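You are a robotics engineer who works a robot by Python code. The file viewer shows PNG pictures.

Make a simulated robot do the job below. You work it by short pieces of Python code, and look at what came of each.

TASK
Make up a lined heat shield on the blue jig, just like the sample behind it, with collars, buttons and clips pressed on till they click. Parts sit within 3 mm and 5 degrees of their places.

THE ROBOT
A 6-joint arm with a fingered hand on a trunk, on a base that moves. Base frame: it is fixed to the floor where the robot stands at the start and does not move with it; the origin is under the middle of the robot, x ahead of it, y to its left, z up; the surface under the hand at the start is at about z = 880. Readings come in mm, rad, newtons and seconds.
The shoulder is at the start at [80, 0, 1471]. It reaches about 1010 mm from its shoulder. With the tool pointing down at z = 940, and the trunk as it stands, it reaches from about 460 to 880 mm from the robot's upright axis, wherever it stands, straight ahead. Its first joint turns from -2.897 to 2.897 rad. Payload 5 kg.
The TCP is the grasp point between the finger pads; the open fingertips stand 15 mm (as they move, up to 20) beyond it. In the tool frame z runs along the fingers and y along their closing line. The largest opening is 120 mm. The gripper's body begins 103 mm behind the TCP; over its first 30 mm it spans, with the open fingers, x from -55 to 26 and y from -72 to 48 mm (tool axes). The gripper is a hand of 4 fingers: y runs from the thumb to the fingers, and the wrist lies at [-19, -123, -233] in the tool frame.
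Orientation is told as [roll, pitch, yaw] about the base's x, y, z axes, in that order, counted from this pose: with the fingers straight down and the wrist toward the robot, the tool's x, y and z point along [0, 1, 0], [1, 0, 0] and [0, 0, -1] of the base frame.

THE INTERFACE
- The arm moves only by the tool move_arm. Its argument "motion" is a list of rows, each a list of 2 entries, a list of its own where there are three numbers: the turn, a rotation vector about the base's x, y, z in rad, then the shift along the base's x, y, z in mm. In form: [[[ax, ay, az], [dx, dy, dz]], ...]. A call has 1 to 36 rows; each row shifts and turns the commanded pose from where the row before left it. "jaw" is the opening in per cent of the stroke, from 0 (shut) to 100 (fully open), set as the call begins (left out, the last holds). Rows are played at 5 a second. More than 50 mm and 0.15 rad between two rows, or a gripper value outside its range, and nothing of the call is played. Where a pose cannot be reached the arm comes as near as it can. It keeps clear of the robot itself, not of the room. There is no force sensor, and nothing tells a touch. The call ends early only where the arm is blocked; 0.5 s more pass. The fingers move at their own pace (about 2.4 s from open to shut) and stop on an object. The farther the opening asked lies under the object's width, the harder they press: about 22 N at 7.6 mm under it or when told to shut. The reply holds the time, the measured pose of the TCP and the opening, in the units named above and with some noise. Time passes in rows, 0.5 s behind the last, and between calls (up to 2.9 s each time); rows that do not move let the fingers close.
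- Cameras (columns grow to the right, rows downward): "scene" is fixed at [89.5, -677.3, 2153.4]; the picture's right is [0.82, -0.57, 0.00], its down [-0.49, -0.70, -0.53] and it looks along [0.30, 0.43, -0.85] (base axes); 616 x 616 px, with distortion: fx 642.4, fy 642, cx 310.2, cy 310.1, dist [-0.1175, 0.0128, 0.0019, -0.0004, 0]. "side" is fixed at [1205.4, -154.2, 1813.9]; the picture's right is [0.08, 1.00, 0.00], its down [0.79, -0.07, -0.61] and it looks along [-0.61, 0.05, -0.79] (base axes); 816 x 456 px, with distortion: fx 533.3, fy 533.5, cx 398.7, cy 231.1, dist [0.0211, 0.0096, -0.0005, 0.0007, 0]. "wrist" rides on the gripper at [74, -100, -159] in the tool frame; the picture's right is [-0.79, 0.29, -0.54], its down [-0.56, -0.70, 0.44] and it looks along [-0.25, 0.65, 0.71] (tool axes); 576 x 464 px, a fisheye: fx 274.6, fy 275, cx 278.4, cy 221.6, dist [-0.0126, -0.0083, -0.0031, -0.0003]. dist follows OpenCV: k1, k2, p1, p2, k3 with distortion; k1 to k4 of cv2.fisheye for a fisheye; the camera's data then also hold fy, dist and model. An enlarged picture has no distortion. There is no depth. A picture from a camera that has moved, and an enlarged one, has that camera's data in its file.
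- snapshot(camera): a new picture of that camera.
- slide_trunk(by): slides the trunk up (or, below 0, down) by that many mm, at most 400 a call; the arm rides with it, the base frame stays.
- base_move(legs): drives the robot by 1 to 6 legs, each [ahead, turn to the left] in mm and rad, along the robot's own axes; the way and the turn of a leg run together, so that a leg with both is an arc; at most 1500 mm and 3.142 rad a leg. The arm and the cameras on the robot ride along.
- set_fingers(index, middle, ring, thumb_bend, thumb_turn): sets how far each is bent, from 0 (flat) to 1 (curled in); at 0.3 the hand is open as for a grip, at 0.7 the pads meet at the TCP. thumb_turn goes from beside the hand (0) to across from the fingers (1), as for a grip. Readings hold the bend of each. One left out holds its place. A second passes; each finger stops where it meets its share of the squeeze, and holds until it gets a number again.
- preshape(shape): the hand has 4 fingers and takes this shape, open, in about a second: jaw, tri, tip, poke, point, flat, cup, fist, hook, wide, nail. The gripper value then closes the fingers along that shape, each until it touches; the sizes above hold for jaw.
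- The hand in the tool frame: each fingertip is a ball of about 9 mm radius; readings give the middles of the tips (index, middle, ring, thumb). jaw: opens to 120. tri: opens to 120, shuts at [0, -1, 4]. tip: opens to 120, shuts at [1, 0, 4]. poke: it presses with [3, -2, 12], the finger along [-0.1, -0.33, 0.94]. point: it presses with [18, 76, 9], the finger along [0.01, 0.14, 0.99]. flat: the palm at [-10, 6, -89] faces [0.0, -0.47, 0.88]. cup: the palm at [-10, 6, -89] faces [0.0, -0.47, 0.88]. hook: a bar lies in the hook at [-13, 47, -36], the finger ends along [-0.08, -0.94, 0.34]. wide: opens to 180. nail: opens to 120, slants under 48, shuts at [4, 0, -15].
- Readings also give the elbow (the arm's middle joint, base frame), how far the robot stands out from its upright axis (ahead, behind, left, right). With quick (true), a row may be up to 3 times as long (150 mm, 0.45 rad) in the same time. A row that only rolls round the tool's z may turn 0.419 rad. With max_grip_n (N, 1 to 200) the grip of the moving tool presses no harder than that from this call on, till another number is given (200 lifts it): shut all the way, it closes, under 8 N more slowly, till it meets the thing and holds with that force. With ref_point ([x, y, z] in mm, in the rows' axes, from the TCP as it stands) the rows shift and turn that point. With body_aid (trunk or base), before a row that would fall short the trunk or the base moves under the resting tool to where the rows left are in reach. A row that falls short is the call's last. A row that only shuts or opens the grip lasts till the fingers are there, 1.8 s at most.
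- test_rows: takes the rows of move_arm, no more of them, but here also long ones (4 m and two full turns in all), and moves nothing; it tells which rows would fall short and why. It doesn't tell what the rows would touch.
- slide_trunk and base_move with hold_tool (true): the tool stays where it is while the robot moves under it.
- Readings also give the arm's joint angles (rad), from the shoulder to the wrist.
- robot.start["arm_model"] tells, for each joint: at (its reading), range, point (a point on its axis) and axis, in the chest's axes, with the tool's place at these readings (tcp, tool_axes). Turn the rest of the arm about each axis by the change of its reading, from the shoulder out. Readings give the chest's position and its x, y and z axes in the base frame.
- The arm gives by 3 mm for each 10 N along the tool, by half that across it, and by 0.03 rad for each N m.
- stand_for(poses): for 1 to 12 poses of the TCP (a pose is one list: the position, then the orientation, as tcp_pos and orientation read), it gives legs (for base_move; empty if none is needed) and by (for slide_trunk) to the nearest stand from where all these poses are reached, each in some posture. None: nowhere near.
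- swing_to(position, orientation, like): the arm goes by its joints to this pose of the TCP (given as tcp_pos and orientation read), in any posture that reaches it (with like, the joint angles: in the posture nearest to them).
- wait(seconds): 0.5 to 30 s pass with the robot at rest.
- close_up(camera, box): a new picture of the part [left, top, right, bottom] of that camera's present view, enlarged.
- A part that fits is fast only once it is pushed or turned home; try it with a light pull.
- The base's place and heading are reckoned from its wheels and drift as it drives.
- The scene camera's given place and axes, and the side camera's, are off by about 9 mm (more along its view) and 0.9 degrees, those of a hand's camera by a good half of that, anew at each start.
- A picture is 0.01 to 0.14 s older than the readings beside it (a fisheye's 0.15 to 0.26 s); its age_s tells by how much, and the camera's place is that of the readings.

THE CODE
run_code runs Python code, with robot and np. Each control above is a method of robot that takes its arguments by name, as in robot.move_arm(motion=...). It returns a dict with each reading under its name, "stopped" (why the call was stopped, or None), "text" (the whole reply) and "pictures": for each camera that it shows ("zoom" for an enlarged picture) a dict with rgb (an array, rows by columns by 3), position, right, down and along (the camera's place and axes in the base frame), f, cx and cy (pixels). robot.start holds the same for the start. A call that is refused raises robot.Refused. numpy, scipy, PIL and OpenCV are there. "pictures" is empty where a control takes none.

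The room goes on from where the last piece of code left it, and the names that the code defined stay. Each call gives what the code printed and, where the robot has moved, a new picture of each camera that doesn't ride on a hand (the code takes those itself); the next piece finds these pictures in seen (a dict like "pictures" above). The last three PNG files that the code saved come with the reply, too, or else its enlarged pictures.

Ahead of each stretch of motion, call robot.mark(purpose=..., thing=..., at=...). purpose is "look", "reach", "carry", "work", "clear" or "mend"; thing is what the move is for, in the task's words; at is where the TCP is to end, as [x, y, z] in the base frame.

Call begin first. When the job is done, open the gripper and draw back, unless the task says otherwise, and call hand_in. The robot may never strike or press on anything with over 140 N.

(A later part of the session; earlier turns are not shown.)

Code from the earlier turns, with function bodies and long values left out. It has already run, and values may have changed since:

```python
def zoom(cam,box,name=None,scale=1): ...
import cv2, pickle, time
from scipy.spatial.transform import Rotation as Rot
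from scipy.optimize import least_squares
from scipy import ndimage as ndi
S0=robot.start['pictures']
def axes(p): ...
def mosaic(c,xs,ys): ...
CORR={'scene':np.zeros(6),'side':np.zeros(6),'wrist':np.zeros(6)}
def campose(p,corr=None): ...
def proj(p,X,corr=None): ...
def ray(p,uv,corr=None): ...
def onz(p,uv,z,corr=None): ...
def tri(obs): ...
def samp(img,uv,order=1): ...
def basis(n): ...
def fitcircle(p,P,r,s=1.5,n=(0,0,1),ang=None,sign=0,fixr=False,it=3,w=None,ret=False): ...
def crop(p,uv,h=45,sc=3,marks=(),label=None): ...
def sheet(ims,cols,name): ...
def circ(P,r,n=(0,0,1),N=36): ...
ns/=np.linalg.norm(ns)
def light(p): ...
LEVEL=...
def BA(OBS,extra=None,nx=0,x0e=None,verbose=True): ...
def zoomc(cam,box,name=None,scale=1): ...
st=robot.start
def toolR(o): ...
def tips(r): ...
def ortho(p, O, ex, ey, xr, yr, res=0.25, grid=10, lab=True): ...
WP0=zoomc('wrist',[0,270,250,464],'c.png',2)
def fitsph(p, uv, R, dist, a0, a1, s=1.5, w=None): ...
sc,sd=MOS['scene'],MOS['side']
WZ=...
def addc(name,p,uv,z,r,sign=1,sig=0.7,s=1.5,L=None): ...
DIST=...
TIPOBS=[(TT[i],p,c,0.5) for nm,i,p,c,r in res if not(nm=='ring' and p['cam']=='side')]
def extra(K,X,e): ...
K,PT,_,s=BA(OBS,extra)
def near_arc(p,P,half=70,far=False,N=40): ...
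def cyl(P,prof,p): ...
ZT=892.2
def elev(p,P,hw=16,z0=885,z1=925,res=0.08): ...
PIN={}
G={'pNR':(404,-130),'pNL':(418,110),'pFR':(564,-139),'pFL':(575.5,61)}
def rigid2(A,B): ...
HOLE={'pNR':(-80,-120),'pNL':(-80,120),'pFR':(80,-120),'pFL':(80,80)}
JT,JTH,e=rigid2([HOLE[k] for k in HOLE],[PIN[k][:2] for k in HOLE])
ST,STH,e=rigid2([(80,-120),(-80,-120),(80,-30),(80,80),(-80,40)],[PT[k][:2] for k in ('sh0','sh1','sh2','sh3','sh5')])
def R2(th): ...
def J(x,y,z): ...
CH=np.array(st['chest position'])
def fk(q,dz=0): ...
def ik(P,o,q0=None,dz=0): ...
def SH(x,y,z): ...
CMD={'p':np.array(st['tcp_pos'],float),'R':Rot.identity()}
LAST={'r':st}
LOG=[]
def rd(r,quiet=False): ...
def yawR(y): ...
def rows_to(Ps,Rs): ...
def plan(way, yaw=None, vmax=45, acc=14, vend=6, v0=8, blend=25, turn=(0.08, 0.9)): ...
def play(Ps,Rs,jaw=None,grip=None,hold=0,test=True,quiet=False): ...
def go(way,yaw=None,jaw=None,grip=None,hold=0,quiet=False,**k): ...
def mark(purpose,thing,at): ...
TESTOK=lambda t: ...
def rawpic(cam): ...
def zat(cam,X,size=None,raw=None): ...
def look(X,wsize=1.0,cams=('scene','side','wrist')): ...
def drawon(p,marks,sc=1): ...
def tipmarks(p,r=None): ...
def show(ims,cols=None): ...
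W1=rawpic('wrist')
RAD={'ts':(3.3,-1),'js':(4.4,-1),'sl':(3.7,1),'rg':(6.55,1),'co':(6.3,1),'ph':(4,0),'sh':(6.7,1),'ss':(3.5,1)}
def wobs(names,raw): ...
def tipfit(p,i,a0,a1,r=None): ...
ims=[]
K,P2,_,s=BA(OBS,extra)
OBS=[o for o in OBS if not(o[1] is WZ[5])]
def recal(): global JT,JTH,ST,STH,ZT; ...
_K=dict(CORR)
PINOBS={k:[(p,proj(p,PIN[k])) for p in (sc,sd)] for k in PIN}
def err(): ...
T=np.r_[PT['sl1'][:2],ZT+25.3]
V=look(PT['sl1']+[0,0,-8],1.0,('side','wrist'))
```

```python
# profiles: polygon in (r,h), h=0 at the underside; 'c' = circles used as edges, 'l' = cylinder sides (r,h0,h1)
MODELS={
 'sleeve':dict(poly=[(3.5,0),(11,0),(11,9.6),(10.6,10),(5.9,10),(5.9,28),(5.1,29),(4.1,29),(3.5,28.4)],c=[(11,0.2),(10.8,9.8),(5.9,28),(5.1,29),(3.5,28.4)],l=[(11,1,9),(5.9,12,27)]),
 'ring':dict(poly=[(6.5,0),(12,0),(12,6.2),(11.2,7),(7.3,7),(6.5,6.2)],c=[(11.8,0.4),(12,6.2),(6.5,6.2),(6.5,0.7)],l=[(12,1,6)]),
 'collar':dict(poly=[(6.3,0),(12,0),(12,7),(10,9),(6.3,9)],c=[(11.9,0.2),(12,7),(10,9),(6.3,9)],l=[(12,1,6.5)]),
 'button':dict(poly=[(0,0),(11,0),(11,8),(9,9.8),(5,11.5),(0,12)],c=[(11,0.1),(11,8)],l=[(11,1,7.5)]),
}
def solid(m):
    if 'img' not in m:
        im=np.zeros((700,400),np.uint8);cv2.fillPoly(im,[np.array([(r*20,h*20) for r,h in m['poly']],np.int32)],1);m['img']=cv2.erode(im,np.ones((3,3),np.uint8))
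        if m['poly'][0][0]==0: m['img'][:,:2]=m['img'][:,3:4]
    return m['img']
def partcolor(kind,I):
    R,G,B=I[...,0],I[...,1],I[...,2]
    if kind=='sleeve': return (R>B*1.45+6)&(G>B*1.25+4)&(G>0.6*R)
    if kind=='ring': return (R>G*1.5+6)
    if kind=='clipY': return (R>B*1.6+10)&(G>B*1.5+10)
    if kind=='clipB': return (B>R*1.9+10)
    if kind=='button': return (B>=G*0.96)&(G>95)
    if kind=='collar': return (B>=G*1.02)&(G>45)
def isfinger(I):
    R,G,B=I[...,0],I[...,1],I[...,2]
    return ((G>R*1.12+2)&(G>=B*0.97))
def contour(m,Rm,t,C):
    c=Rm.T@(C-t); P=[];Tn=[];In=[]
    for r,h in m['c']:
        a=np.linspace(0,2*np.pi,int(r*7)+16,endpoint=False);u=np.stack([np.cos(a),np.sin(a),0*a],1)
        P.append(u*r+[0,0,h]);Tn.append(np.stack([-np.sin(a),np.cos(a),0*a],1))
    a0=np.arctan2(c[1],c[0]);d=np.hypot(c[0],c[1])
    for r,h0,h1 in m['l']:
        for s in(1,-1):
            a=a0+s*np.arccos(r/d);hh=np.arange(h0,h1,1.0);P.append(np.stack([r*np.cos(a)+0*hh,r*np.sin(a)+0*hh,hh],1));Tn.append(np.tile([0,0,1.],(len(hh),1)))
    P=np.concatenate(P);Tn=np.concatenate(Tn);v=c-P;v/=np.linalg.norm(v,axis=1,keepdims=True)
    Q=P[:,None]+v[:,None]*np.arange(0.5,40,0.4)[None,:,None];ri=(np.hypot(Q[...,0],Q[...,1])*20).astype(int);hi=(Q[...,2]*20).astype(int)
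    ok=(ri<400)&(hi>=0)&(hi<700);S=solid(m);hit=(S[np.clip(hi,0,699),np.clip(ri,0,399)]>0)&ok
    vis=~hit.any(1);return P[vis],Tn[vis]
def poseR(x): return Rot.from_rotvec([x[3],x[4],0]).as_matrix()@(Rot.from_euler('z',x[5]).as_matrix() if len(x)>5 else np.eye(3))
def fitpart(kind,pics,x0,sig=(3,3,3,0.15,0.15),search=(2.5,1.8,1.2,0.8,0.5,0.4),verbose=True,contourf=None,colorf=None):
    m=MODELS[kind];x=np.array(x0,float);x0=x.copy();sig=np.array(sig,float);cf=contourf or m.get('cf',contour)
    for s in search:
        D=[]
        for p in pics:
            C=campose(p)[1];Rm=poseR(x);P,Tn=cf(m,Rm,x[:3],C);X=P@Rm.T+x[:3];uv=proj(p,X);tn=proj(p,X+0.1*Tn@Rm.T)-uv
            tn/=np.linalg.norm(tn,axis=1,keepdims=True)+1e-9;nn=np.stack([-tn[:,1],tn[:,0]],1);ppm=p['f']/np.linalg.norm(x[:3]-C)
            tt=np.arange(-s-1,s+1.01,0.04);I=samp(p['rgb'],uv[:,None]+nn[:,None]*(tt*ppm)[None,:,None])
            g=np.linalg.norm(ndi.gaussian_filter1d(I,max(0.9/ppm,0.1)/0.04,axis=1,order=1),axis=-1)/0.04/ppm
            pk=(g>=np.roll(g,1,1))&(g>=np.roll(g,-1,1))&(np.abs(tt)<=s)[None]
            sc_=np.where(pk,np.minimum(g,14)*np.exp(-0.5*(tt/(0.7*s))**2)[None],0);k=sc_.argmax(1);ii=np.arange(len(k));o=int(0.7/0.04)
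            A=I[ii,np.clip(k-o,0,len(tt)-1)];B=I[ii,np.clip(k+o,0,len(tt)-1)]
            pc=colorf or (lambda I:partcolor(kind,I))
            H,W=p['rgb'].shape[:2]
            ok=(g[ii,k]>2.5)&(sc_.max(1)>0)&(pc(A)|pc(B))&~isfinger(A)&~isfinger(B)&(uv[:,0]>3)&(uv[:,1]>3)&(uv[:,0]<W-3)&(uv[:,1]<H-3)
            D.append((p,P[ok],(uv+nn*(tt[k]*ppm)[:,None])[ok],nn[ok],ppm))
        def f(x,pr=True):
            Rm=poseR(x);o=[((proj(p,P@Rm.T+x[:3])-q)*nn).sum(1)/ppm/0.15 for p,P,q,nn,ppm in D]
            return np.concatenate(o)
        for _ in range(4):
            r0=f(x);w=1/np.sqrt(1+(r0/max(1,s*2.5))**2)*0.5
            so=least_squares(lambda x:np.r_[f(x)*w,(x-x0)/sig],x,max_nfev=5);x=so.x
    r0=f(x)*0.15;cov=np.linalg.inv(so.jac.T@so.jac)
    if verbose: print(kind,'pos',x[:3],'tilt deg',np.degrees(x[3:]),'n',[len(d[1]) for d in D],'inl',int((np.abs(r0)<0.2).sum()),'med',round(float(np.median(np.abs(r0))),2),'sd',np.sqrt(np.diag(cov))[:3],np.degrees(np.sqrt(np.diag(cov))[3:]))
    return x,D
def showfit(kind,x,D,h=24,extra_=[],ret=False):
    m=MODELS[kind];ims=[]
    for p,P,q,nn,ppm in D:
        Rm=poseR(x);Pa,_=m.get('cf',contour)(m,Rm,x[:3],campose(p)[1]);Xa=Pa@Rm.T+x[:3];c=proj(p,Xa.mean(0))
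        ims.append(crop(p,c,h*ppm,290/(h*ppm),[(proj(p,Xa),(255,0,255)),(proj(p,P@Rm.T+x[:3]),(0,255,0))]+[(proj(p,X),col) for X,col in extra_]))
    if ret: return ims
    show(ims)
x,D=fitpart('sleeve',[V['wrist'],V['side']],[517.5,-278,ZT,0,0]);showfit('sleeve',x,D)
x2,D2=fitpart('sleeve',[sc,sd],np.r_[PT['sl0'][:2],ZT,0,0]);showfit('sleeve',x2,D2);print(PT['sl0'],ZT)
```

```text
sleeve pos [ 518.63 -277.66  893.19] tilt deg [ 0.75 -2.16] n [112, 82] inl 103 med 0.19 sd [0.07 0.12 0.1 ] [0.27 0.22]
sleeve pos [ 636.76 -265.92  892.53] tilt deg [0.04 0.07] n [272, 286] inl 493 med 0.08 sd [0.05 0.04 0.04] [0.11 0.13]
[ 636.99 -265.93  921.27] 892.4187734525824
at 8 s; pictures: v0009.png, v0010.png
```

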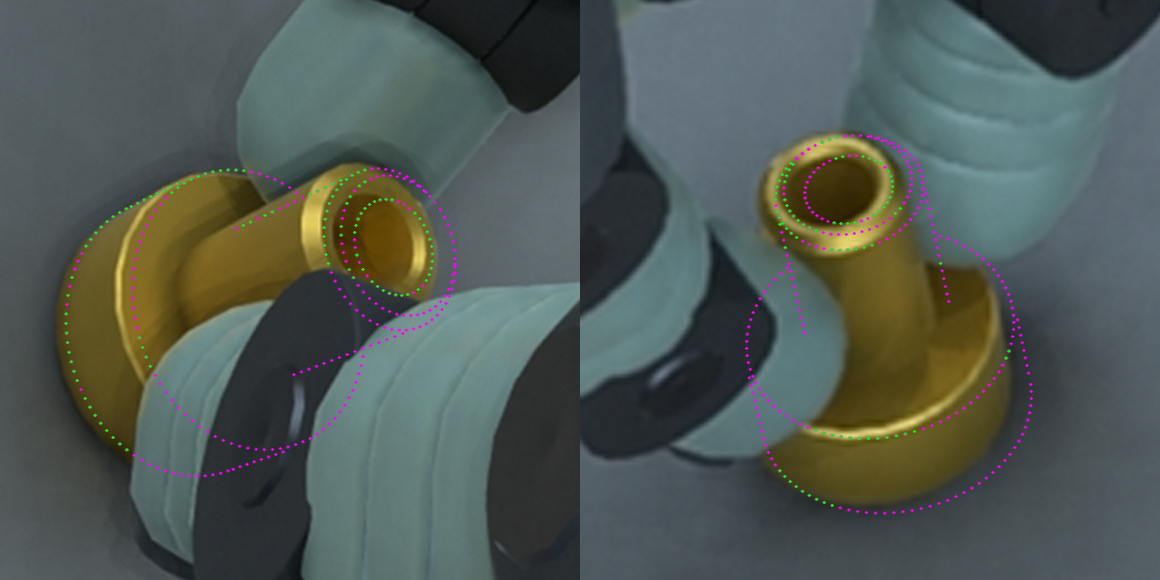

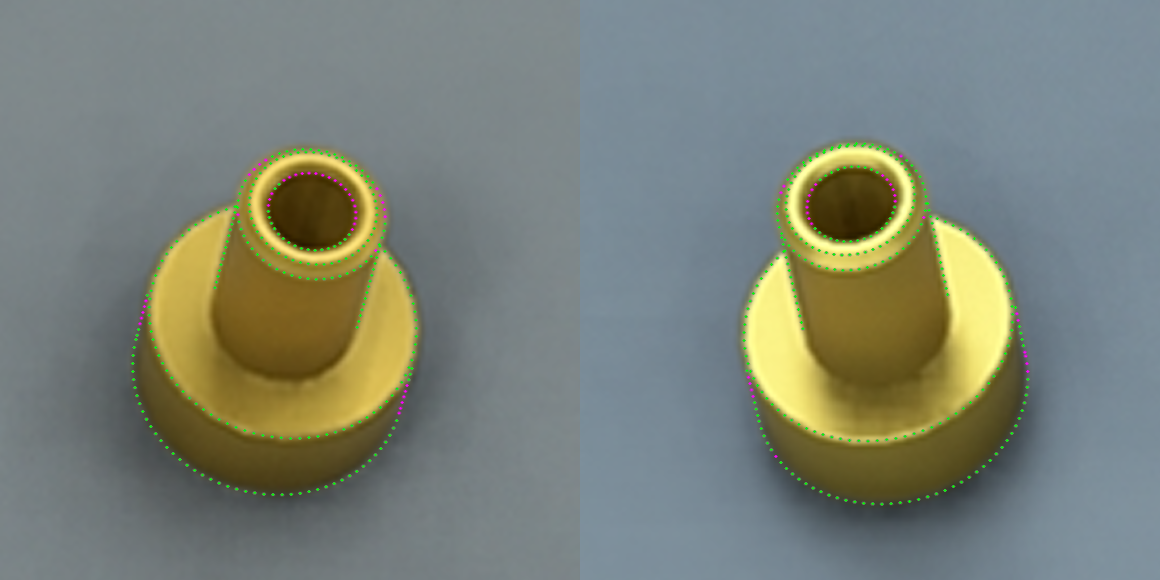

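```python
def coarse(kind,pics,x0,rng=(4,4,1),step=0.35,tilts=None):
    m=MODELS[kind];x0=np.array(x0,float);cf=m.get('cf',contour)
    g=np.stack(np.meshgrid(*[np.arange(-a,a+1e-6,step if i<2 else 0.5) if a>0 else np.zeros(1) for i,a in enumerate(rng)],indexing='ij'),-1).reshape(-1,3)
    pre=[]
    for p in pics:
        C=campose(p)[1];ppm=p['f']/np.linalg.norm(x0[:3]-C);I=p['rgb'].astype(np.float32);sg=max(0.9,0.22*ppm)
        Ib=cv2.GaussianBlur(I,(0,0),sg);gx=cv2.Sobel(Ib,cv2.CV_32F,1,0)/8;gy=cv2.Sobel(Ib,cv2.CV_32F,0,1)/8
        k=int(0.7*ppm)*2+1;ker=cv2.getStructuringElement(cv2.MORPH_ELLIPSE,(k,k))
        ok=(cv2.dilate(partcolor(kind,Ib).astype(np.uint8),ker)>0)&~(cv2.dilate(cv2.erode(isfinger(Ib).astype(np.uint8),np.ones((3,3))),ker)>0)
        pre.append((p,C,ppm,gx*ok[...,None]*sg,gy*ok[...,None]*sg))
    best=(-1,None)
    for tl in (tilts or [(0,0)]):
        x=x0.copy();x[3:3+len(tl)]+=tl;Rm=poseR(x);S=np.zeros(len(g))
        for p,C,ppm,gx,gy in pre:
            P,Tn=cf(m,Rm,x[:3],C);X=P@Rm.T+x[:3];uv=proj(p,X);tn=proj(p,X+0.1*Tn@Rm.T)-uv;tn/=np.linalg.norm(tn,axis=1,keepdims=True)+1e-9
            du=proj(p,X.mean(0)+g)-proj(p,X.mean(0));q=np.rint(uv[None]+du[:,None]).astype(int);H,W=gx.shape[:2];u=np.clip(q[...,0],0,W-1);v=np.clip(q[...,1],0,H-1)
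            e=np.linalg.norm(-gx[v,u]*tn[None,:,1,None]+gy[v,u]*tn[None,:,0,None],axis=-1);S+=np.sqrt(np.minimum(e,16)).sum(1)
        i=S.argmax()
        if S[i]>best[0]: x[:3]+=g[i];best=(S[i],x)
    return best[1]
TL=[(a,b) for a in np.radians([-4,0,4]) for b in np.radians([-4,0,4])]
def locate(kind,pics,x0,rng=(4,4,1),tilts=TL,sig=(3,3,3,0.15,0.15),**k):
    x=coarse(kind,pics,x0,rng,tilts=tilts);return fitpart(kind,pics,x,sig=sig,search=(0.9,0.7,0.5,0.4),**k)
t=time.time();x,D=locate('sleeve',[V['wrist'],V['side']],np.r_[PT['sl1'][:2],ZT,0,0]);print(time.time()-t);showfit('sleeve',x,D)
def intool(x,r=None):
    r=r or LAST['r'];Rt=toolR(r['orientation']);return Rt.T@(x[:3]-np.array(r['tcp_pos'])),Rt.T@poseR(x)[:,2]
print(intool(x))
```

```text
sleeve pos [ 515.26 -279.65  891.29] tilt deg [0.1  4.64] n [83, 154] inl 161 med 0.11 sd [0.09 0.06 0.09] [0.19 0.21]
3.4734809398651123
(array([-1.65,  1.62, 25.71]), array([ 0.06,  0.05, -1.  ]))
at 8 s; pictures: v0011.png
```

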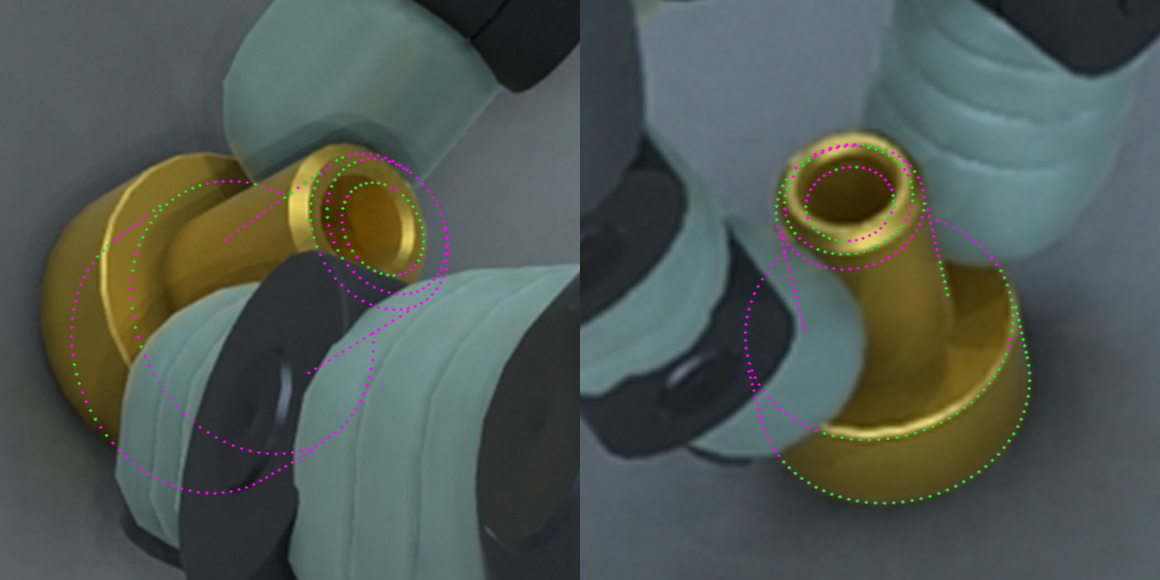

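```python
x,D=locate('sleeve',[V['wrist'],V['side']],np.r_[518,-279,ZT+2,0,0],rng=(3.5,3.5,3),tilts=[(a,b) for a in np.radians([-3,0,3]) for b in np.radians([-6,-3,0,3])]);showfit('sleeve',x,D)
print(intool(x))
```

```text
sleeve pos [ 516.1  -279.55  891.99] tilt deg [0.17 1.34] n [75, 182] inl 196 med 0.09 sd [0.09 0.07 0.09] [0.17 0.19]
(array([-0.95,  2.08, 25.  ]), array([ 0.02,  0.02, -1.  ]))
at 8 s; pictures: v0012.png
```

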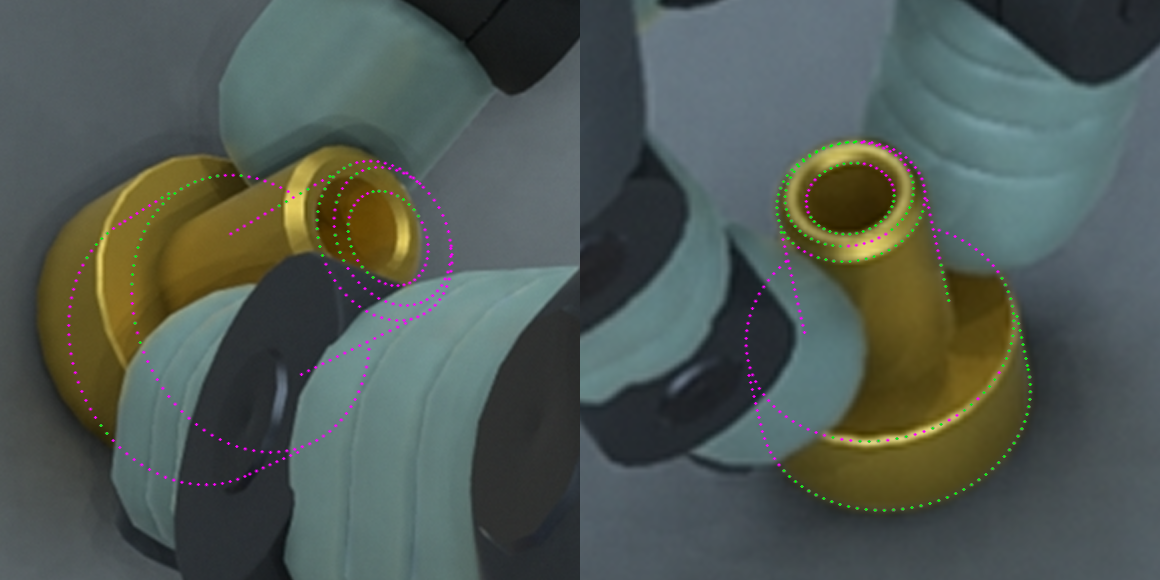

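```python
print(light(V['wrist']))
W2=rawpic('wrist');print(light(W2))
ims=[]
for k in ('co0','co1','js1','rg0','ts1'):
    p=zat('wrist',PT[k],0.9,W2); r0,sg=RAD[k[:2]]
    P,rr,e,pts=fitcircle(p,PT[k],r0,2.0,sign=sg,ret=True); print(k,P-PT[k],round(rr,2),round(e,2),p['f'],p['cx'],p['cy'])
    ims.append(crop(p,proj(p,P),90,1.6,[(proj(p,circ(PT[k],r0)),(0,255,0))],k))
show(ims)
p=zat('wrist',PT['sl1']+[0,0,-8],1.6,W2);print(light(p))
show([drawon(p,tipmarks(p)+[(circ(PT['sl1'],3.7),(0,255,0)),(circ(PT['rg0'],6.5),(0,255,0))],1.3),drawon(V['wrist'],tipmarks(p)+[(circ(PT['rg0']-[0,0,6.6],11.8),(0,255,0))],1.3)])
```

```text
{'position': array([ 509.2, -152.7, 1076.7]), 'right': array([-0.42, -0.73,  0.54]), 'down': array([-0.88,  0.18, -0.44]), 'along': array([ 0.23, -0.66, -0.72]), 'f': 1336.9, 'cx': 273.5, 'cy': -50.6, 'age_s': 0.23, 'cam': 'wrist'}
{'position': array([ 509.2, -152.7, 1076.7]), 'right': array([-0.42, -0.73,  0.54]), 'down': array([-0.88,  0.18, -0.44]), 'along': array([ 0.23, -0.66, -0.72]), 'f': 274.6, 'cx': 278.4, 'cy': 221.6, 'fy': 275.0, 'dist': array([-0.01, -0.01, -0.  , -0.  ]), 'model': 'fisheye', 'age_s': 0.23, 'cam': 'wrist'}
co0 [1.87 2.42 0.  ] 6.26 0.03 1293.0 185.7 -541.8
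co1 [1.19 3.38 0.  ] 6.2 0.07 1528.9 110.1 429.4
js1 [1.72 2.07 0.  ] 4.39 0.09 889.3 791.2 -446.4
rg0 [1.36 2.58 0.  ] 6.52 0.02 1544.9 470.4 273.5
ts1 [0.74 2.42 0.  ] 3.37 0.03 1085.2 864.1 726.0
{'position': array([ 509.2, -152.7, 1076.7]), 'right': array([-0.42, -0.73,  0.54]), 'down': array([-0.88,  0.18, -0.44]), 'along': array([ 0.23, -0.66, -0.72]), 'f': 786.8, 'cx': 278.6, 'cy': 74.4, 'age_s': 0.23, 'cam': 'wrist'}
at 8 s; pictures: v0013.png, v0014.png
```

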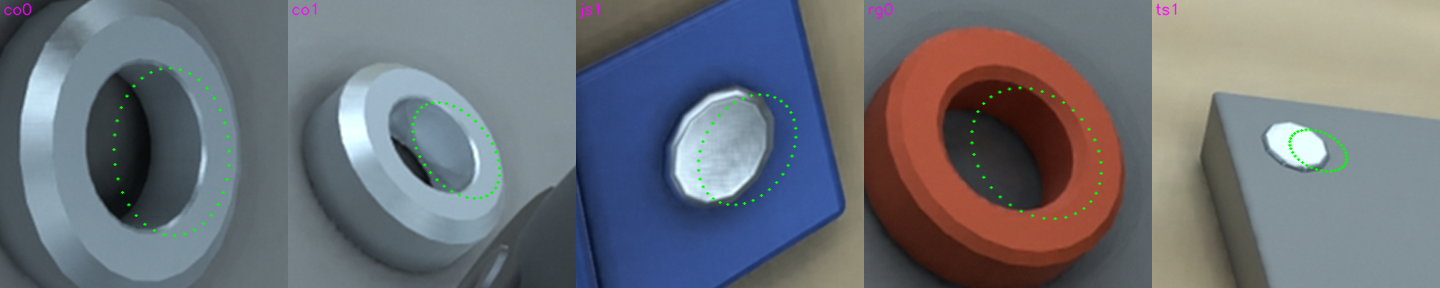

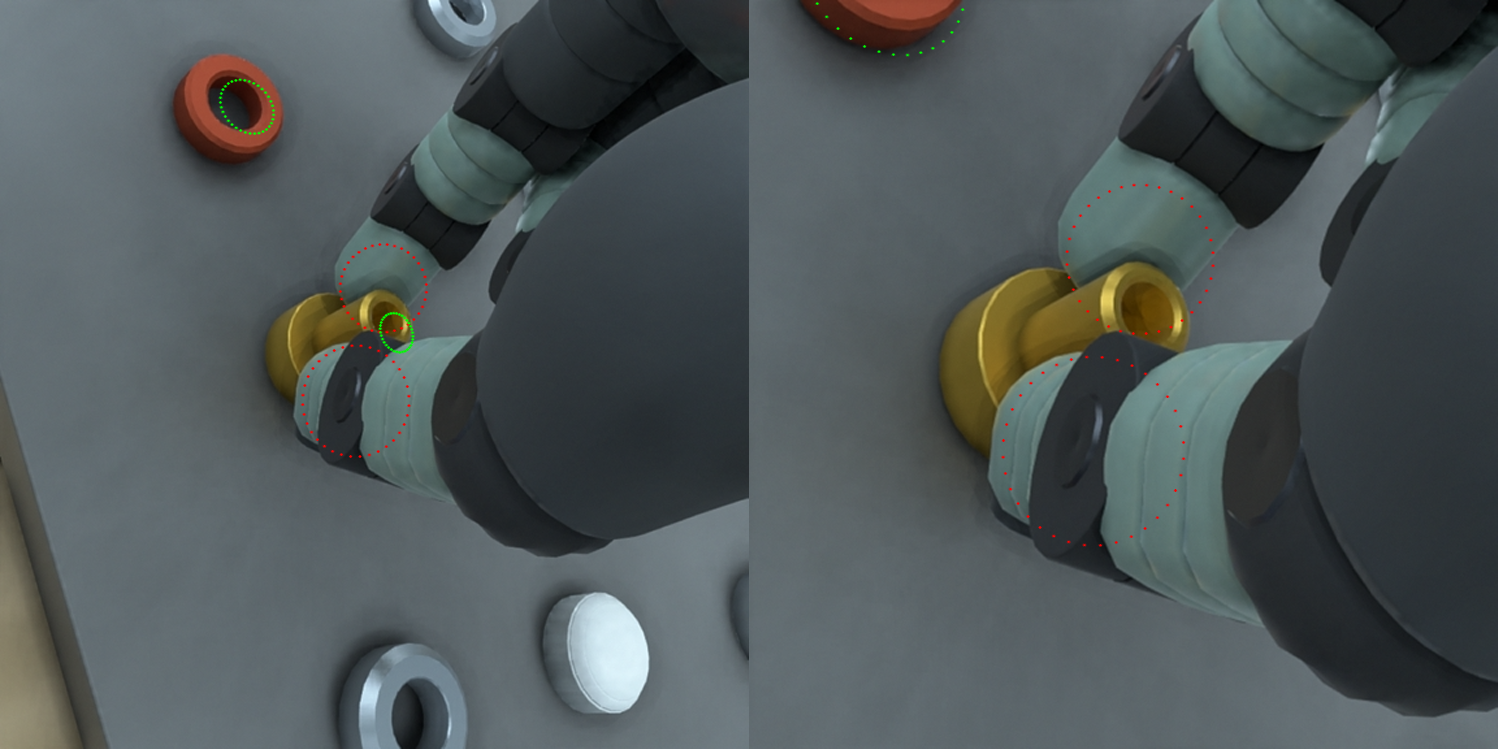

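```python
np.set_printoptions(precision=4)
def camtool(p,tcp,o):
    Rt=toolR(o);return Rt.T@(np.array(p['position'])-tcp),axes(p)@Rt
a=camtool(S0['wrist'],st['tcp_pos'],st['orientation'])
b=camtool(W1,LOG[1][3],LOG[1][4]);c=camtool(W2,LOG[3][3],LOG[3][4])
for q in (a,b,c): print(q[0],Rot.from_matrix(q[1].T@a[1]).as_rotvec())
for L in LOG:
    print(L[0],L[7],fk(L[7])[0]-L[3],Rot.from_matrix(fk(L[7])[1]@toolR(L[4]).T).as_rotvec())
print(LAST['r']['text'])
np.set_printoptions(precision=2)
```

```text
[  73.7411 -100.1    -158.9738] [0. 0. 0.]
[  73.0785 -101.9495 -159.0234] [-0.0034 -0.0022  0.0041]
[  75.7541  -99.6934 -159.4253] [-0.0022 -0.0013  0.0038]
0.9 [-0.497, 0.552, 0.0, 1.763, -0.295, -1.723, 0.363] [-0.0004  0.3507 -0.981 ] [ 0.0009 -0.0005 -0.0004]
5.0 [0.515, 0.077, 0.0, 1.936, -0.215, -1.403, 0.326] [-1.6473  0.6843 -1.2469] [-0.0017  0.0002 -0.002 ]
6.2 [0.522, 0.061, 0.0, 1.871, -0.213, -1.323, 0.337] [ 0.2252 -0.9104 -0.2699] [-0.0002 -0.     -0.0014]
7.5 [0.522, 0.061, 0.0, 1.871, -0.215, -1.321, 0.337] [ 0.26   -1.5749 -0.1832] [-0.0029 -0.0007 -0.0017]
clock: 7.5
tcp_pos: [515.5, -277.4, 917.0]
orientation: [0.001, 0.002, -0.87]
width: 7.2
shape: tip
bend: [0.66, 0.94, 0.97, 0.69, 1.0]
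fingertips: [[1.5, 12.8, 4.6], [-11.5, -3.2, -57.8], [-33.6, -8.1, -67.9], [0.2, -12.1, 3.1]]
joint angles: [0.522, 0.061, 0.0, 1.871, -0.215, -1.321, 0.337]
elbow: [133.8, -33.2, 1068.2]
joints allow a turn about the tool's z of: [1.396, -2.269]
trunk travel left (down, up): [-750.0, 90.0]
robot x, y, heading: [4.6, 4.5, 0.001]
stands out: [567.0, 296.0, 338.0, 346.0]
chest position: [-0.7, -0.5, 1469.7]
chest axes: [[1.0, 0.0, -0.0001], [0.0, 1.0, 0.0001], [0.0001, -0.0001, 1.0]]
at 8 s; pictures: none, as the robot has not moved
```

```python
CT0=np.array([74.2,-100.2,-159.1]); RT0=Rot.from_matrix([a[1].T,b[1].T,c[1].T]).mean().as_matrix().T   # rows: camera axes in tool axes
VIEWS=[]  # one per wrist pose: tcp, R, own correction d (rotvec, shift at the TCP)
def newview(tcp,o):
    VIEWS.append(dict(tcp=np.array(tcp,float),R=toolR(o),d=np.zeros(6)));return len(VIEWS)-1
def toolpose(i,d=None):
    v=VIEWS[i];d=v['d'] if d is None else d
    return Rot.from_rotvec(d[:3]).as_matrix()@v['R'],v['tcp']+d[3:]
def campose(p,corr=None):
    c=p['cam'];k=CORR[c] if corr is None else corr
    if c=='wrist':
        Rt,t=toolpose(p['view'],k[6:] if len(k)>6 else None);R=RT0@Rt.T;C=t+Rt@CT0
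    else:
        if '_R' not in p: p['_R']=axes(p)
        R=p['_R'];C=np.array(p['position'],float)
    return Rot.from_rotvec(k[:3]).as_matrix()@R, C+R.T@k[3:6]
v0=newview(st['tcp_pos'],st['orientation']);v1=newview(LOG[1][3],LOG[1][4]);v2=newview(LOG[3][3],LOG[3][4])
def tagview(p):
    if p['cam']=='wrist': p['view']=v0 if p['position'][2]>1200 else v1 if p['position'][2]>1090 else v2
for o in OBS: tagview(o[1])
for o in TIPOBS: tagview(o[1])
for p in (W1,W2,V['wrist'],WP0): tagview(p)
CUR={'clock':LAST['r']['clock'],'view':v2}
def curview():
    r=LAST['r']
    if CUR['clock']!=r['clock']: CUR['clock']=r['clock'];CUR['view']=newview(r['tcp_pos'],r['orientation'])
    return CUR['view']
def zoomc(cam,box,name=None,scale=1):
    p=zoom(cam,box,name,scale);p['cam']=cam
    if cam=='wrist': p['view']=curview()
    return p
def rawpic(cam,img=False):
    if cam!='wrist': return dict(light(S0[cam]),cam=cam)
    p=robot.snapshot(camera='wrist')['pictures']['wrist'] if img else light(S0['wrist'])
    p['cam']='wrist';p['view']=curview();return p
def wobs(names,s=1.5,add=True):
    ims=[];out=[]
    for k in names:
        p=zat('wrist',PT[k],0.9); r0,sg=RAD[k[:2]]; n=ns if k[:2]=='ss' else (0,0,1)
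        P,rr,e,pts=fitcircle(p,PT[k],r0,s,n=n,sign=sg,ret=True)
        d=np.linalg.norm(P-campose(p)[1]);good=e<0.11 and abs(rr-r0)<0.5; print(k,P-PT[k],round(rr,2),round(e,2),good)
        if good: out.append((k,light(p),proj(p,P),max(0.15*p['f']/d,0.7)))
        ims.append(crop(p,proj(p,P),70,1.7,[(proj(p,pts),(0,255,0))],k))
    if add: OBS.extend(out)
    return ims,out
show(wobs(['co0','js1','rg0','ts1','ts0','ss3','co3'])[0])
HB=np.zeros(3)
def BA(OBS,verbose=True):
    names=sorted({o[0] for o in OBS}); idx={n:i for i,n in enumerate(names)}
    X0=np.array([PT[n] for n in names]);pics={}
    for o in OBS: pics.setdefault(id(o[1]),(o[1],[],[],[])); e=pics[id(o[1])]; e[1].append(idx[o[0]]);e[2].append(o[2]);e[3].append(o[3])
    cams=['scene','side','wrist'];vs=sorted({o[1]['view'] for o in OBS if o[1]['cam']=='wrist'});U=np.r_[[1e-3]*3,1,1,1];n0=18+6*len(vs)
    def un(x): return {c:x[6*i:6*i+6]*U for i,c in enumerate(cams)},{v:x[18+6*i:24+6*i]*U for i,v in enumerate(vs)},x[n0:].reshape(-1,3)
    def f(x):
        K,Dv,X=un(x);out=[];kk=lambda p:np.r_[K['wrist'],Dv.get(p['view'],np.zeros(6))] if p['cam']=='wrist' else K[p['cam']]
        for p,ii,uv,sg in pics.values(): out.append(((proj(p,X[ii],kk(p))-np.array(uv))/np.array(sg)[:,None]).ravel())
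        for g in LEVEL:
            z=X[[idx[n] for n in g if n in idx],2]; out.append((z-z.mean())/0.1)
        for c in cams: out.append(K[c]/((0.6 if c=='wrist' else 1)*np.array([.009,.009,.009,4.5,4.5,7])))
        for v in vs: out.append(Dv[v]/np.array([.002,.002,.002,.4,.4,.4]))
        out.append(np.array([(np.linalg.norm(X[idx[a]]-X[idx[b]])-d)/0.15 for a,b,d in DIST]))
        for T,p,c,sg in TIPOBS:
            v=p.get('tipview');Rt,t=toolpose(v,Dv.get(v,np.zeros(6)));Tw=t+Rt@(VIEWS[v]['R'].T@(T-VIEWS[v]['tcp']))
            out.append((proj(p,Tw,kk(p))-c)*np.linalg.norm(T-p['position'])/p['f']/sg)
        return np.concatenate(out)
    x0=np.r_[np.concatenate([CORR[c]/U for c in cams]),np.concatenate([VIEWS[v]['d']/U for v in vs]),X0.ravel()]
    s=least_squares(f,x0,loss='soft_l1',f_scale=2,max_nfev=30);K,Dv,X=un(s.x)
    for v in vs: VIEWS[v]['d']=Dv[v]
    if verbose:
        print('cost',s.cost,'n',len(s.fun))
        for c in cams: print(c,K[c][:3]*1000,K[c][3:])
        for v in vs: print('view',v,Dv[v]/U)
        print('tips',s.fun[-2*len(TIPOBS):]*0.5)
    return K,{n:X[idx[n]] for n in names}
TIPOBS=[(T,dict(light(p),tipview=(v0 if T[2]>1000 else v1)),c,sg) for T,p,c,sg in TIPOBS]
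def recal():
    global JT,JTH,ST,STH,ZT
    K,P2=BA(OBS); CORR.update(K); PT.update(P2)
    for k,g in G.items(): PIN[k]=tri(PINOBS[k])[0]
    JT,JTH,e=rigid2([HOLE[k] for k in HOLE],[PIN[k][:2] for k in HOLE])
    ST,STH,e=rigid2([(80,-120),(-80,-120),(80,-30),(80,80),(-80,40)],[PT[k][:2] for k in ('sh0','sh1','sh2','sh3','sh5')])
    ZT=PT['co0'][2]-9;print('jig',JT,np.degrees(JTH),'shield',ST,np.degrees(STH),'ZT',ZT,'sl1',PT['sl1'])
recal()
x,D=locate('sleeve',[V['wrist'],V['side']],np.r_[PT['sl1'][:2],ZT,0,0]);showfit('sleeve',x,D);print(intool(x))
```

```text
co0 [0.66 2.05 0.  ] 6.23 0.04 True
js1 [0.31 1.53 0.  ] 4.38 0.11 True
rg0 [0.41 1.58 0.  ] 7.34 0.06 False
ts1 [-1.05  2.22  0.  ] 3.39 0.04 True
ts0 [-0.22 -0.39  0.  ] 3.29 0.16 False
ss3 [-0.75  1.61 -0.54] 4.06 0.01 False
co3 [-0.75 -0.23  0.  ] 6.75 0.16 False
cost 31.2998571933921 n 245
scene [-0.58  0.86 -4.94] [1.55 3.01 6.67]
side [ 7.47 -4.25  5.38] [  1.03  -6.27 -12.67]
wrist [0.1  1.28 4.72] [-2.05 -2.64  3.57]
view 0 [ 0.81 -0.89  0.2  -0.01  0.24 -0.04]
view 1 [-0.71  1.74 -0.99 -0.84  0.52 -0.43]
view 2 [-0.19 -0.61 -0.49  0.89 -1.16  0.46]
tips [-0.89  0.56 -0.27 -0.5   0.75  0.35  0.71 -0.14  0.14 -0.19 -0.38  0.64 -1.04 -0.7   0.06 -0.15 -0.16 -0.68 -0.34 -0.4 ]
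jig [491.37 -15.44] -3.2000176253429964 shield [509.93 318.93] -3.2127176395361072 ZT 892.1805072468958 sl1 [ 516.43 -276.82  921.04]
sleeve pos [ 517.23 -278.87  892.26] tilt deg [0.2  0.88] n [162, 181] inl 251 med 0.12 sd [0.06 0.06 0.07] [0.15 0.17]
(array([ 0.35,  2.29, 24.73]), array([ 0.01,  0.01, -1.  ]))
at 8 s; pictures: v0015.png, v0016.png
```

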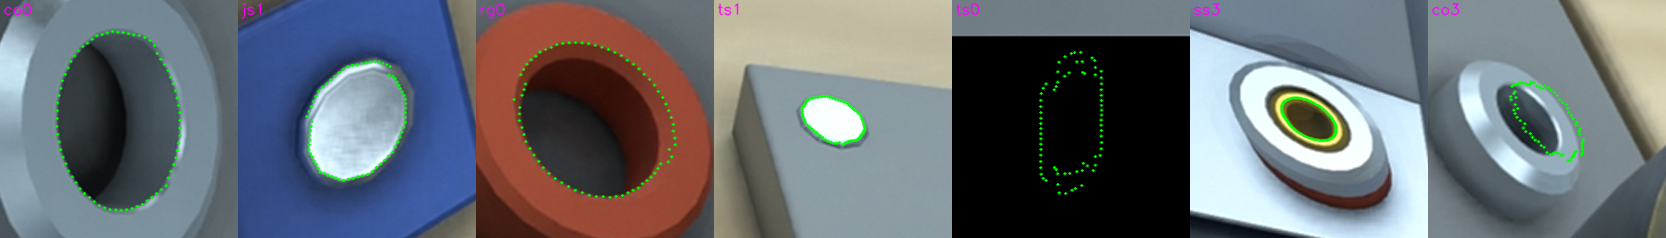

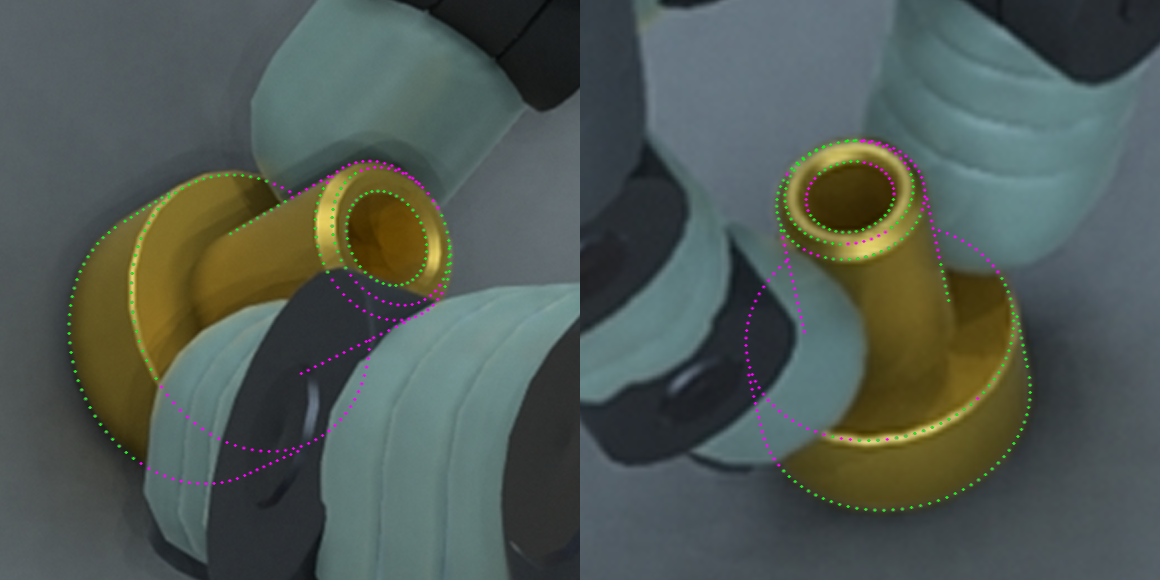

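```python
def seg(a,b,step=2.0,m=2):
    a=np.array(a,float);b=np.array(b,float);L=np.linalg.norm(b-a);u=(b-a)/L;s=np.arange(m,L-m+1e-6,step);return a+s[:,None]*u,np.tile(u,(len(s),1))
def cir(c,r,step=0.8):
    n=max(12,int(2*np.pi*r/step));t=np.linspace(0,2*np.pi,n,endpoint=False);return np.array(c,float)+r*np.stack([np.cos(t),np.sin(t),0*t],1),np.stack([-np.sin(t),np.cos(t),0*t],1)
def rect(x0,x1,y0,y1,z,step=2.0,m=2): return [seg((x0,y0,z),(x1,y0,z),step,m),seg((x1,y0,z),(x1,y1,z),step,m),seg((x1,y1,z),(x0,y1,z),step,m),seg((x0,y1,z),(x0,y0,z),step,m)]
def cat(E): return np.concatenate([e[0] for e in E]),np.concatenate([e[1] for e in E])
def place(E,t,th,z=0):
    R=Rot.from_euler('z',th).as_matrix();P,T=E;return P@R.T+np.r_[t[:2],z],T@R.T
def jigE(): 
    E=rect(-110,110,-150,150,0)+rect(-25,25,-125,125,35.0)
    for cx,cy in ((-80,40),(80,-30)):
        for s in(-9,9): E+=rect(cx-8,cx+8,cy+s-3,cy+s+3,10,1,1)
    return place(cat(E),JT,JTH,ZT)
ims=[]
for p in (sc,sd):
  for z,xr,yr in ((ZT,(-118,-70),(-158,-110)),(ZT+35,(-32,32),(-132,-84)),(ZT+10,(56,104),(-54,-6)),(ZT+10,(-104,-56),(16,64))):
    ims.append(ortho(p,np.r_[JT,z],np.r_[R2(JTH)[:,1],0],np.r_[R2(JTH)[:,0],0],yr,xr,0.11,5))
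show(ims,4)
```

```text
at 8 s; pictures: v0017.png
```

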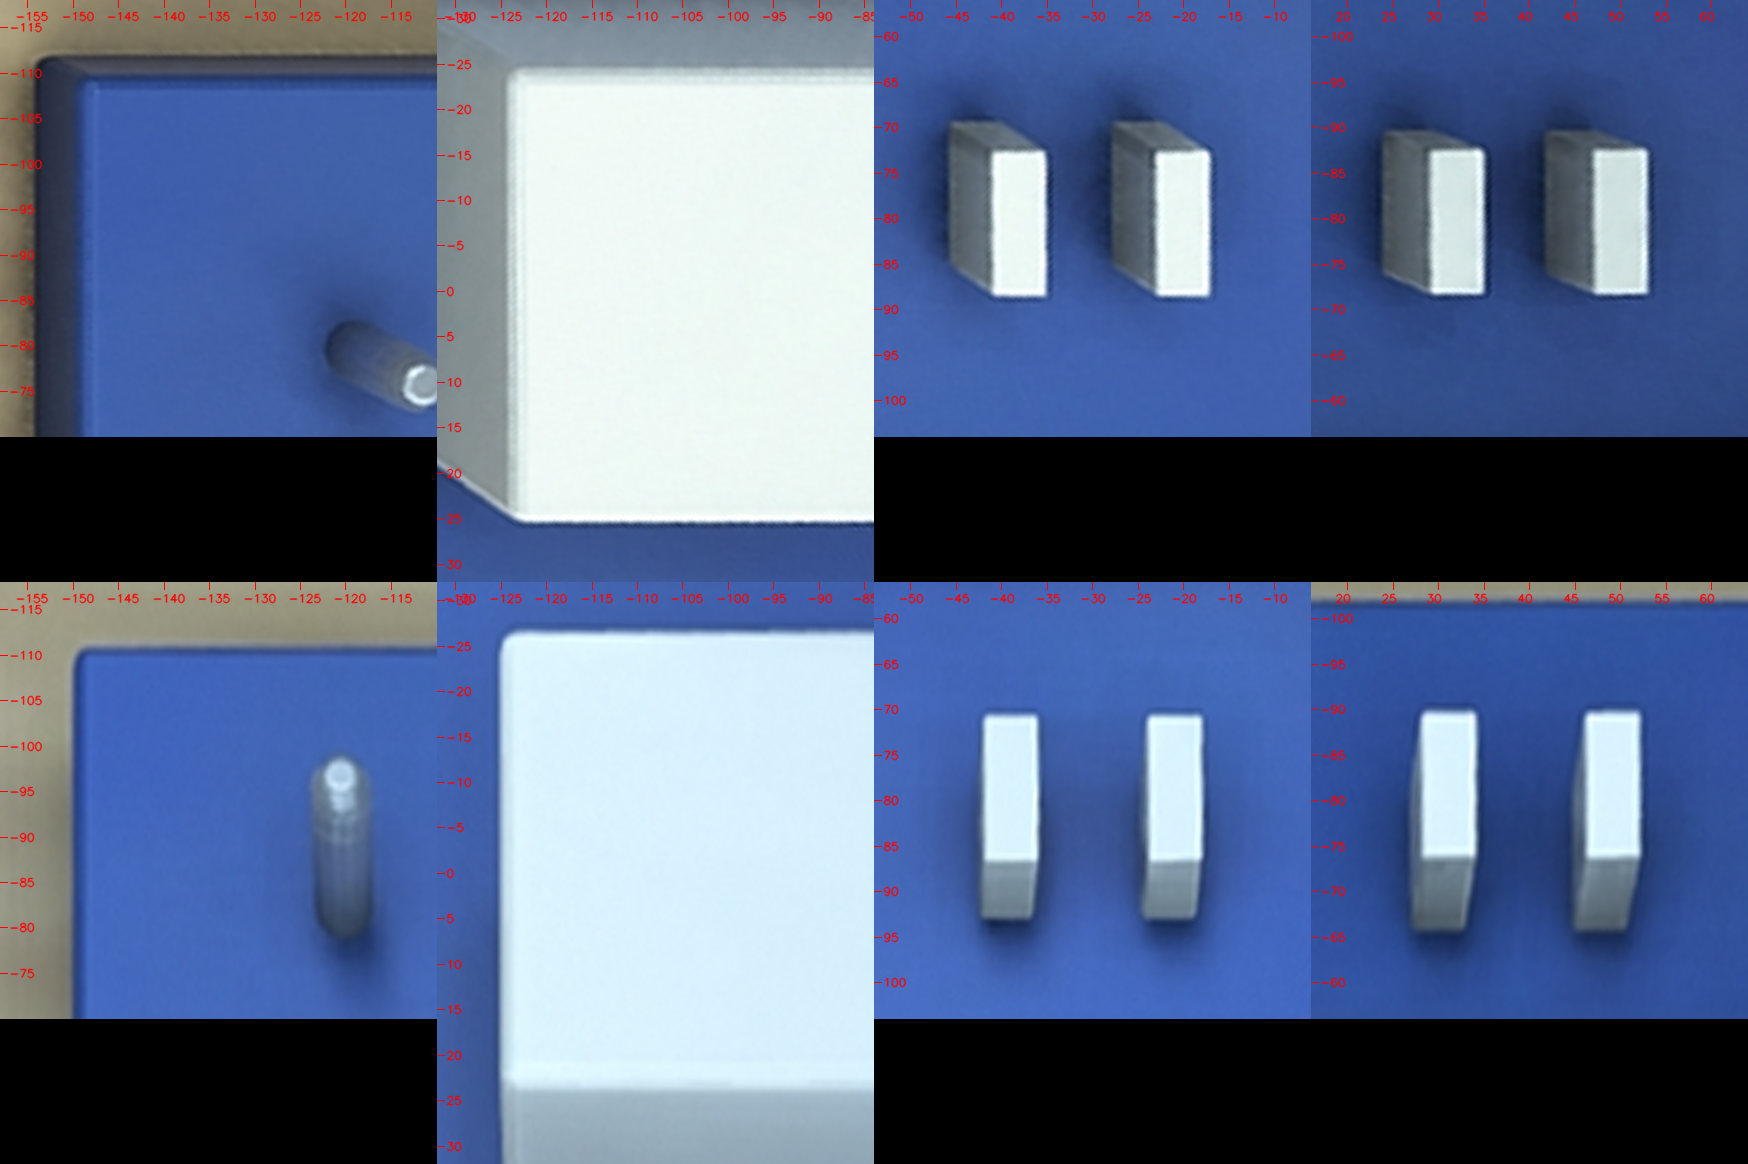

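```python
ZJ=ZT+2.0
def jigE(): 
    E=rect(-109.7,109.7,-149.7,149.7,-0.3)+rect(-24.6,24.6,-124.6,124.6,34.6)
    for cx,cy in ((-80,40),(80,-30)):
        for s in(-9,9): E+=rect(cx-8,cx+8,cy+s-3,cy+s+3,10,1,1)
    for k in HOLE: E.append(cir([*HOLE[k],PIN[k][2]-ZJ],1.55,0.5))
    return place(cat(E),JT,JTH,ZJ)
def edgefind(p,X,Tn,s,thr=2.5):
    C=campose(p)[1];uv=proj(p,X);tn=proj(p,X+0.1*Tn)-uv;tn/=np.linalg.norm(tn,axis=1,keepdims=True)+1e-9;nn=np.stack([-tn[:,1],tn[:,0]],1)
    ppm=p['f']/np.abs((X-C)@campose(p)[0][2]);tt=np.arange(-s-1,s+1.01,0.05);I=samp(p['rgb'],uv[:,None]+nn[:,None]*(tt[None]*ppm[:,None])[...,None])
    pm=np.median(ppm);g=np.linalg.norm(ndi.gaussian_filter1d(I,max(0.9/pm,0.1)/0.05,axis=1,order=1),axis=-1)/0.05/ppm[:,None]
    pk=(g>=np.roll(g,1,1))&(g>=np.roll(g,-1,1))&(np.abs(tt)<=s)[None];sc_=np.where(pk,np.minimum(g,25)*np.exp(-0.5*(tt/(0.8*s))**2)[None],0);k=sc_.argmax(1);ii=np.arange(len(k))
    ok=(g[ii,k]>thr)&(sc_.max(1)>0);return uv+nn*(tt[k]*ppm)[:,None],nn,ppm,ok
def inview(p,X,m=8):
    R,C=campose(p);uv=proj(p,X);H,W=p['rgb'].shape[:2];return ((X-C)@R[2]>20)&(uv[:,0]>m)&(uv[:,1]>m)&(uv[:,0]<W-m)&(uv[:,1]<H-m)
# outline of the hand in the wrist camera's raw picture (stays put for the pinch shapes)
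HANDPOLY=np.array([(535,535),(560,470),(610,420),(640,380),(715,305),(770,285),(880,330),(1152,420),(1152,860),(990,800),(900,760),(850,660),(820,630),(700,705),(640,715),(560,690),(495,660),(470,600),(490,555)])/2
HANDMASK=cv2.fillPoly(np.zeros((464,576),np.uint8),[HANDPOLY.astype(np.int32)],1)
def nothand(X,view):
    raw=dict(light(S0['wrist']),cam='wrist',view=view);uv=np.rint(proj(raw,X)).astype(int);return HANDMASK[np.clip(uv[:,1],0,463),np.clip(uv[:,0],0,575)]==0
def fitview(pics,E,search=(3,2,1.2,0.7,0.5),verbose=True):
    v=pics[0]['view'];U=np.r_[[1e-3]*3,1,1,1];x=VIEWS[v]['d']/U;X,Tn=E;sig=np.array([3,3,3,1.5,1.5,1.0])
    for s in search:
        D=[]
        for p in pics:
            m=inview(p,X)&nothand(X,v)
            if m.sum()<3: continue
            q,nn,ppm,ok=edgefind(p,X[m],Tn[m],s);D.append((p,X[m][ok],q[ok],nn[ok],ppm[ok]))
        f=lambda x:np.concatenate([((proj(p,P,np.r_[CORR['wrist'],x*U])-q)*nn).sum(1)/ppm/0.15 for p,P,q,nn,ppm in D])
        for _ in range(4):
            r0=f(x);w=0.3/np.sqrt(1+(r0/max(1,s*2))**2);so=least_squares(lambda x:np.r_[f(x)*w,x/sig],x,max_nfev=4);x=so.x
        VIEWS[v]['d']=x*U
    r0=f(x)*0.15;cov=np.linalg.inv(so.jac.T@so.jac)
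    if verbose: print('view',v,'d',x,'n',len(r0),'inl',int((np.abs(r0)<0.25).sum()),'med',round(float(np.median(np.abs(r0))),2),'sd',np.sqrt(np.diag(cov))[3:])
    return D
def diag():
    r=LAST['r'];Rt,t=toolpose(curview());pf,Rf,_=fk(r['joint angles'],r['chest position'][2]-CH[2])
    print('true-cmd',t-CMD['p'],'read-cmd',np.array(r['tcp_pos'])-CMD['p'],'fk-cmd',pf-CMD['p'],'rot true-cmd',1000*Rot.from_matrix(Rt@(CMD['R'].as_matrix()@toolR([0,0,0])).T).as_rotvec(),'q',r['joint angles'])
    DIAG.append((r['clock'],CMD['p'].copy(),t.copy(),np.array(r['tcp_pos']),pf,r['joint angles'],CMD['R'].as_euler('xyz')[2]))
DIAG=[]
def intool(x,v=None):
    Rt,t=toolpose(curview() if v is None else v);return Rt.T@(x[:3]-t),Rt.T@poseR(x)[:,2]
def fromtool(h,v=None):
    Rt,t=toolpose(curview() if v is None else v);n=Rt@h[1];return np.r_[t+Rt@h[0],-n[1],n[0]]
diag();HELD=intool(x);print(HELD)
def cmdfor(X,h,yaw): return np.array(X)-yawR(yaw).as_matrix()@toolR([0,0,0])@h[0]
tgt=J(*HOLE['pFR'],916);T=cmdfor(tgt,HELD,-50);print(T)
mark('carry','brass sleeve 1 onto the far right pin',T-[0,0,916-ZJ])
p0=CMD['p']
r=go([[p0[0],p0[1],965],[T[0],T[1],965],T],blend=[(30,50),(50,18)],v0=6,acc=12,vend=4)
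V=look(tgt+[0,0,5],1.0,('side','wrist'));Vw=zat('wrist',tgt+[30,20,-20],2.8)
D=fitview([Vw,V['wrist']],jigE());show([drawon(d[0],[(d[1],(0,255,0))],1.4) for d in D]);diag()
x,D=locate('sleeve',[V['wrist'],V['side']],fromtool(HELD),rng=(2,2,1));showfit('sleeve',x,D);print(intool(x),'off',x[:3]-tgt)
```

```text
true-cmd [ 1.3  -0.14  0.24] read-cmd [ 0.41  1.02 -0.22] fk-cmd [ 0.67 -0.55 -0.4 ] rot true-cmd [ 1.98 -0.09  2.17] q [0.522, 0.061, 0.0, 1.871, -0.215, -1.321, 0.337]
(array([ 0.42,  0.82, 25.2 ]), array([ 0.01,  0.01, -1.  ]))
[ 563.7  -139.36  941.2 ]
t 9.7 stop None tcp [564.8, -138.9, 940.7] meas-cmd [ 1.1   0.46 -0.5 ] ori [-0.001, 0.002, -0.87] w 6.3 chestz 1469.7
   tips [[1.5, 12.8, 4.6], [-10.5, -3.2, -70.4], [-33.8, -4.6, -77.6], [-1.1, -11.4, 3.3]] bend [0.66, 1.0, 1.0, 0.69, 1.0]
view 3 d [-0.59  0.06  0.43 -1.01 -0.04  1.88] n 386 inl 316 med 0.1 sd [0.08 0.09 0.17]
true-cmd [0.09 0.42 1.38] read-cmd [ 1.1   0.46 -0.5 ] fk-cmd [ 0.05 -0.34 -1.52] rot true-cmd [0.3  2.11 3.09] q [0.147, 0.077, 0.0, 1.922, -0.412, -1.494, 0.649]
sleeve pos [ 564.43 -139.99  916.8 ] tilt deg [1.33 5.5 ] n [135, 125] inl 195 med 0.11 sd [0.07 0.08 0.08] [0.19 0.21]
(array([-0.15,  1.26, 25.78]), array([ 0.06,  0.08, -1.  ])) off [-0.12 -0.28  0.8 ]
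at 10 s; pictures: scene, side, v0018.png, v0019.png
```

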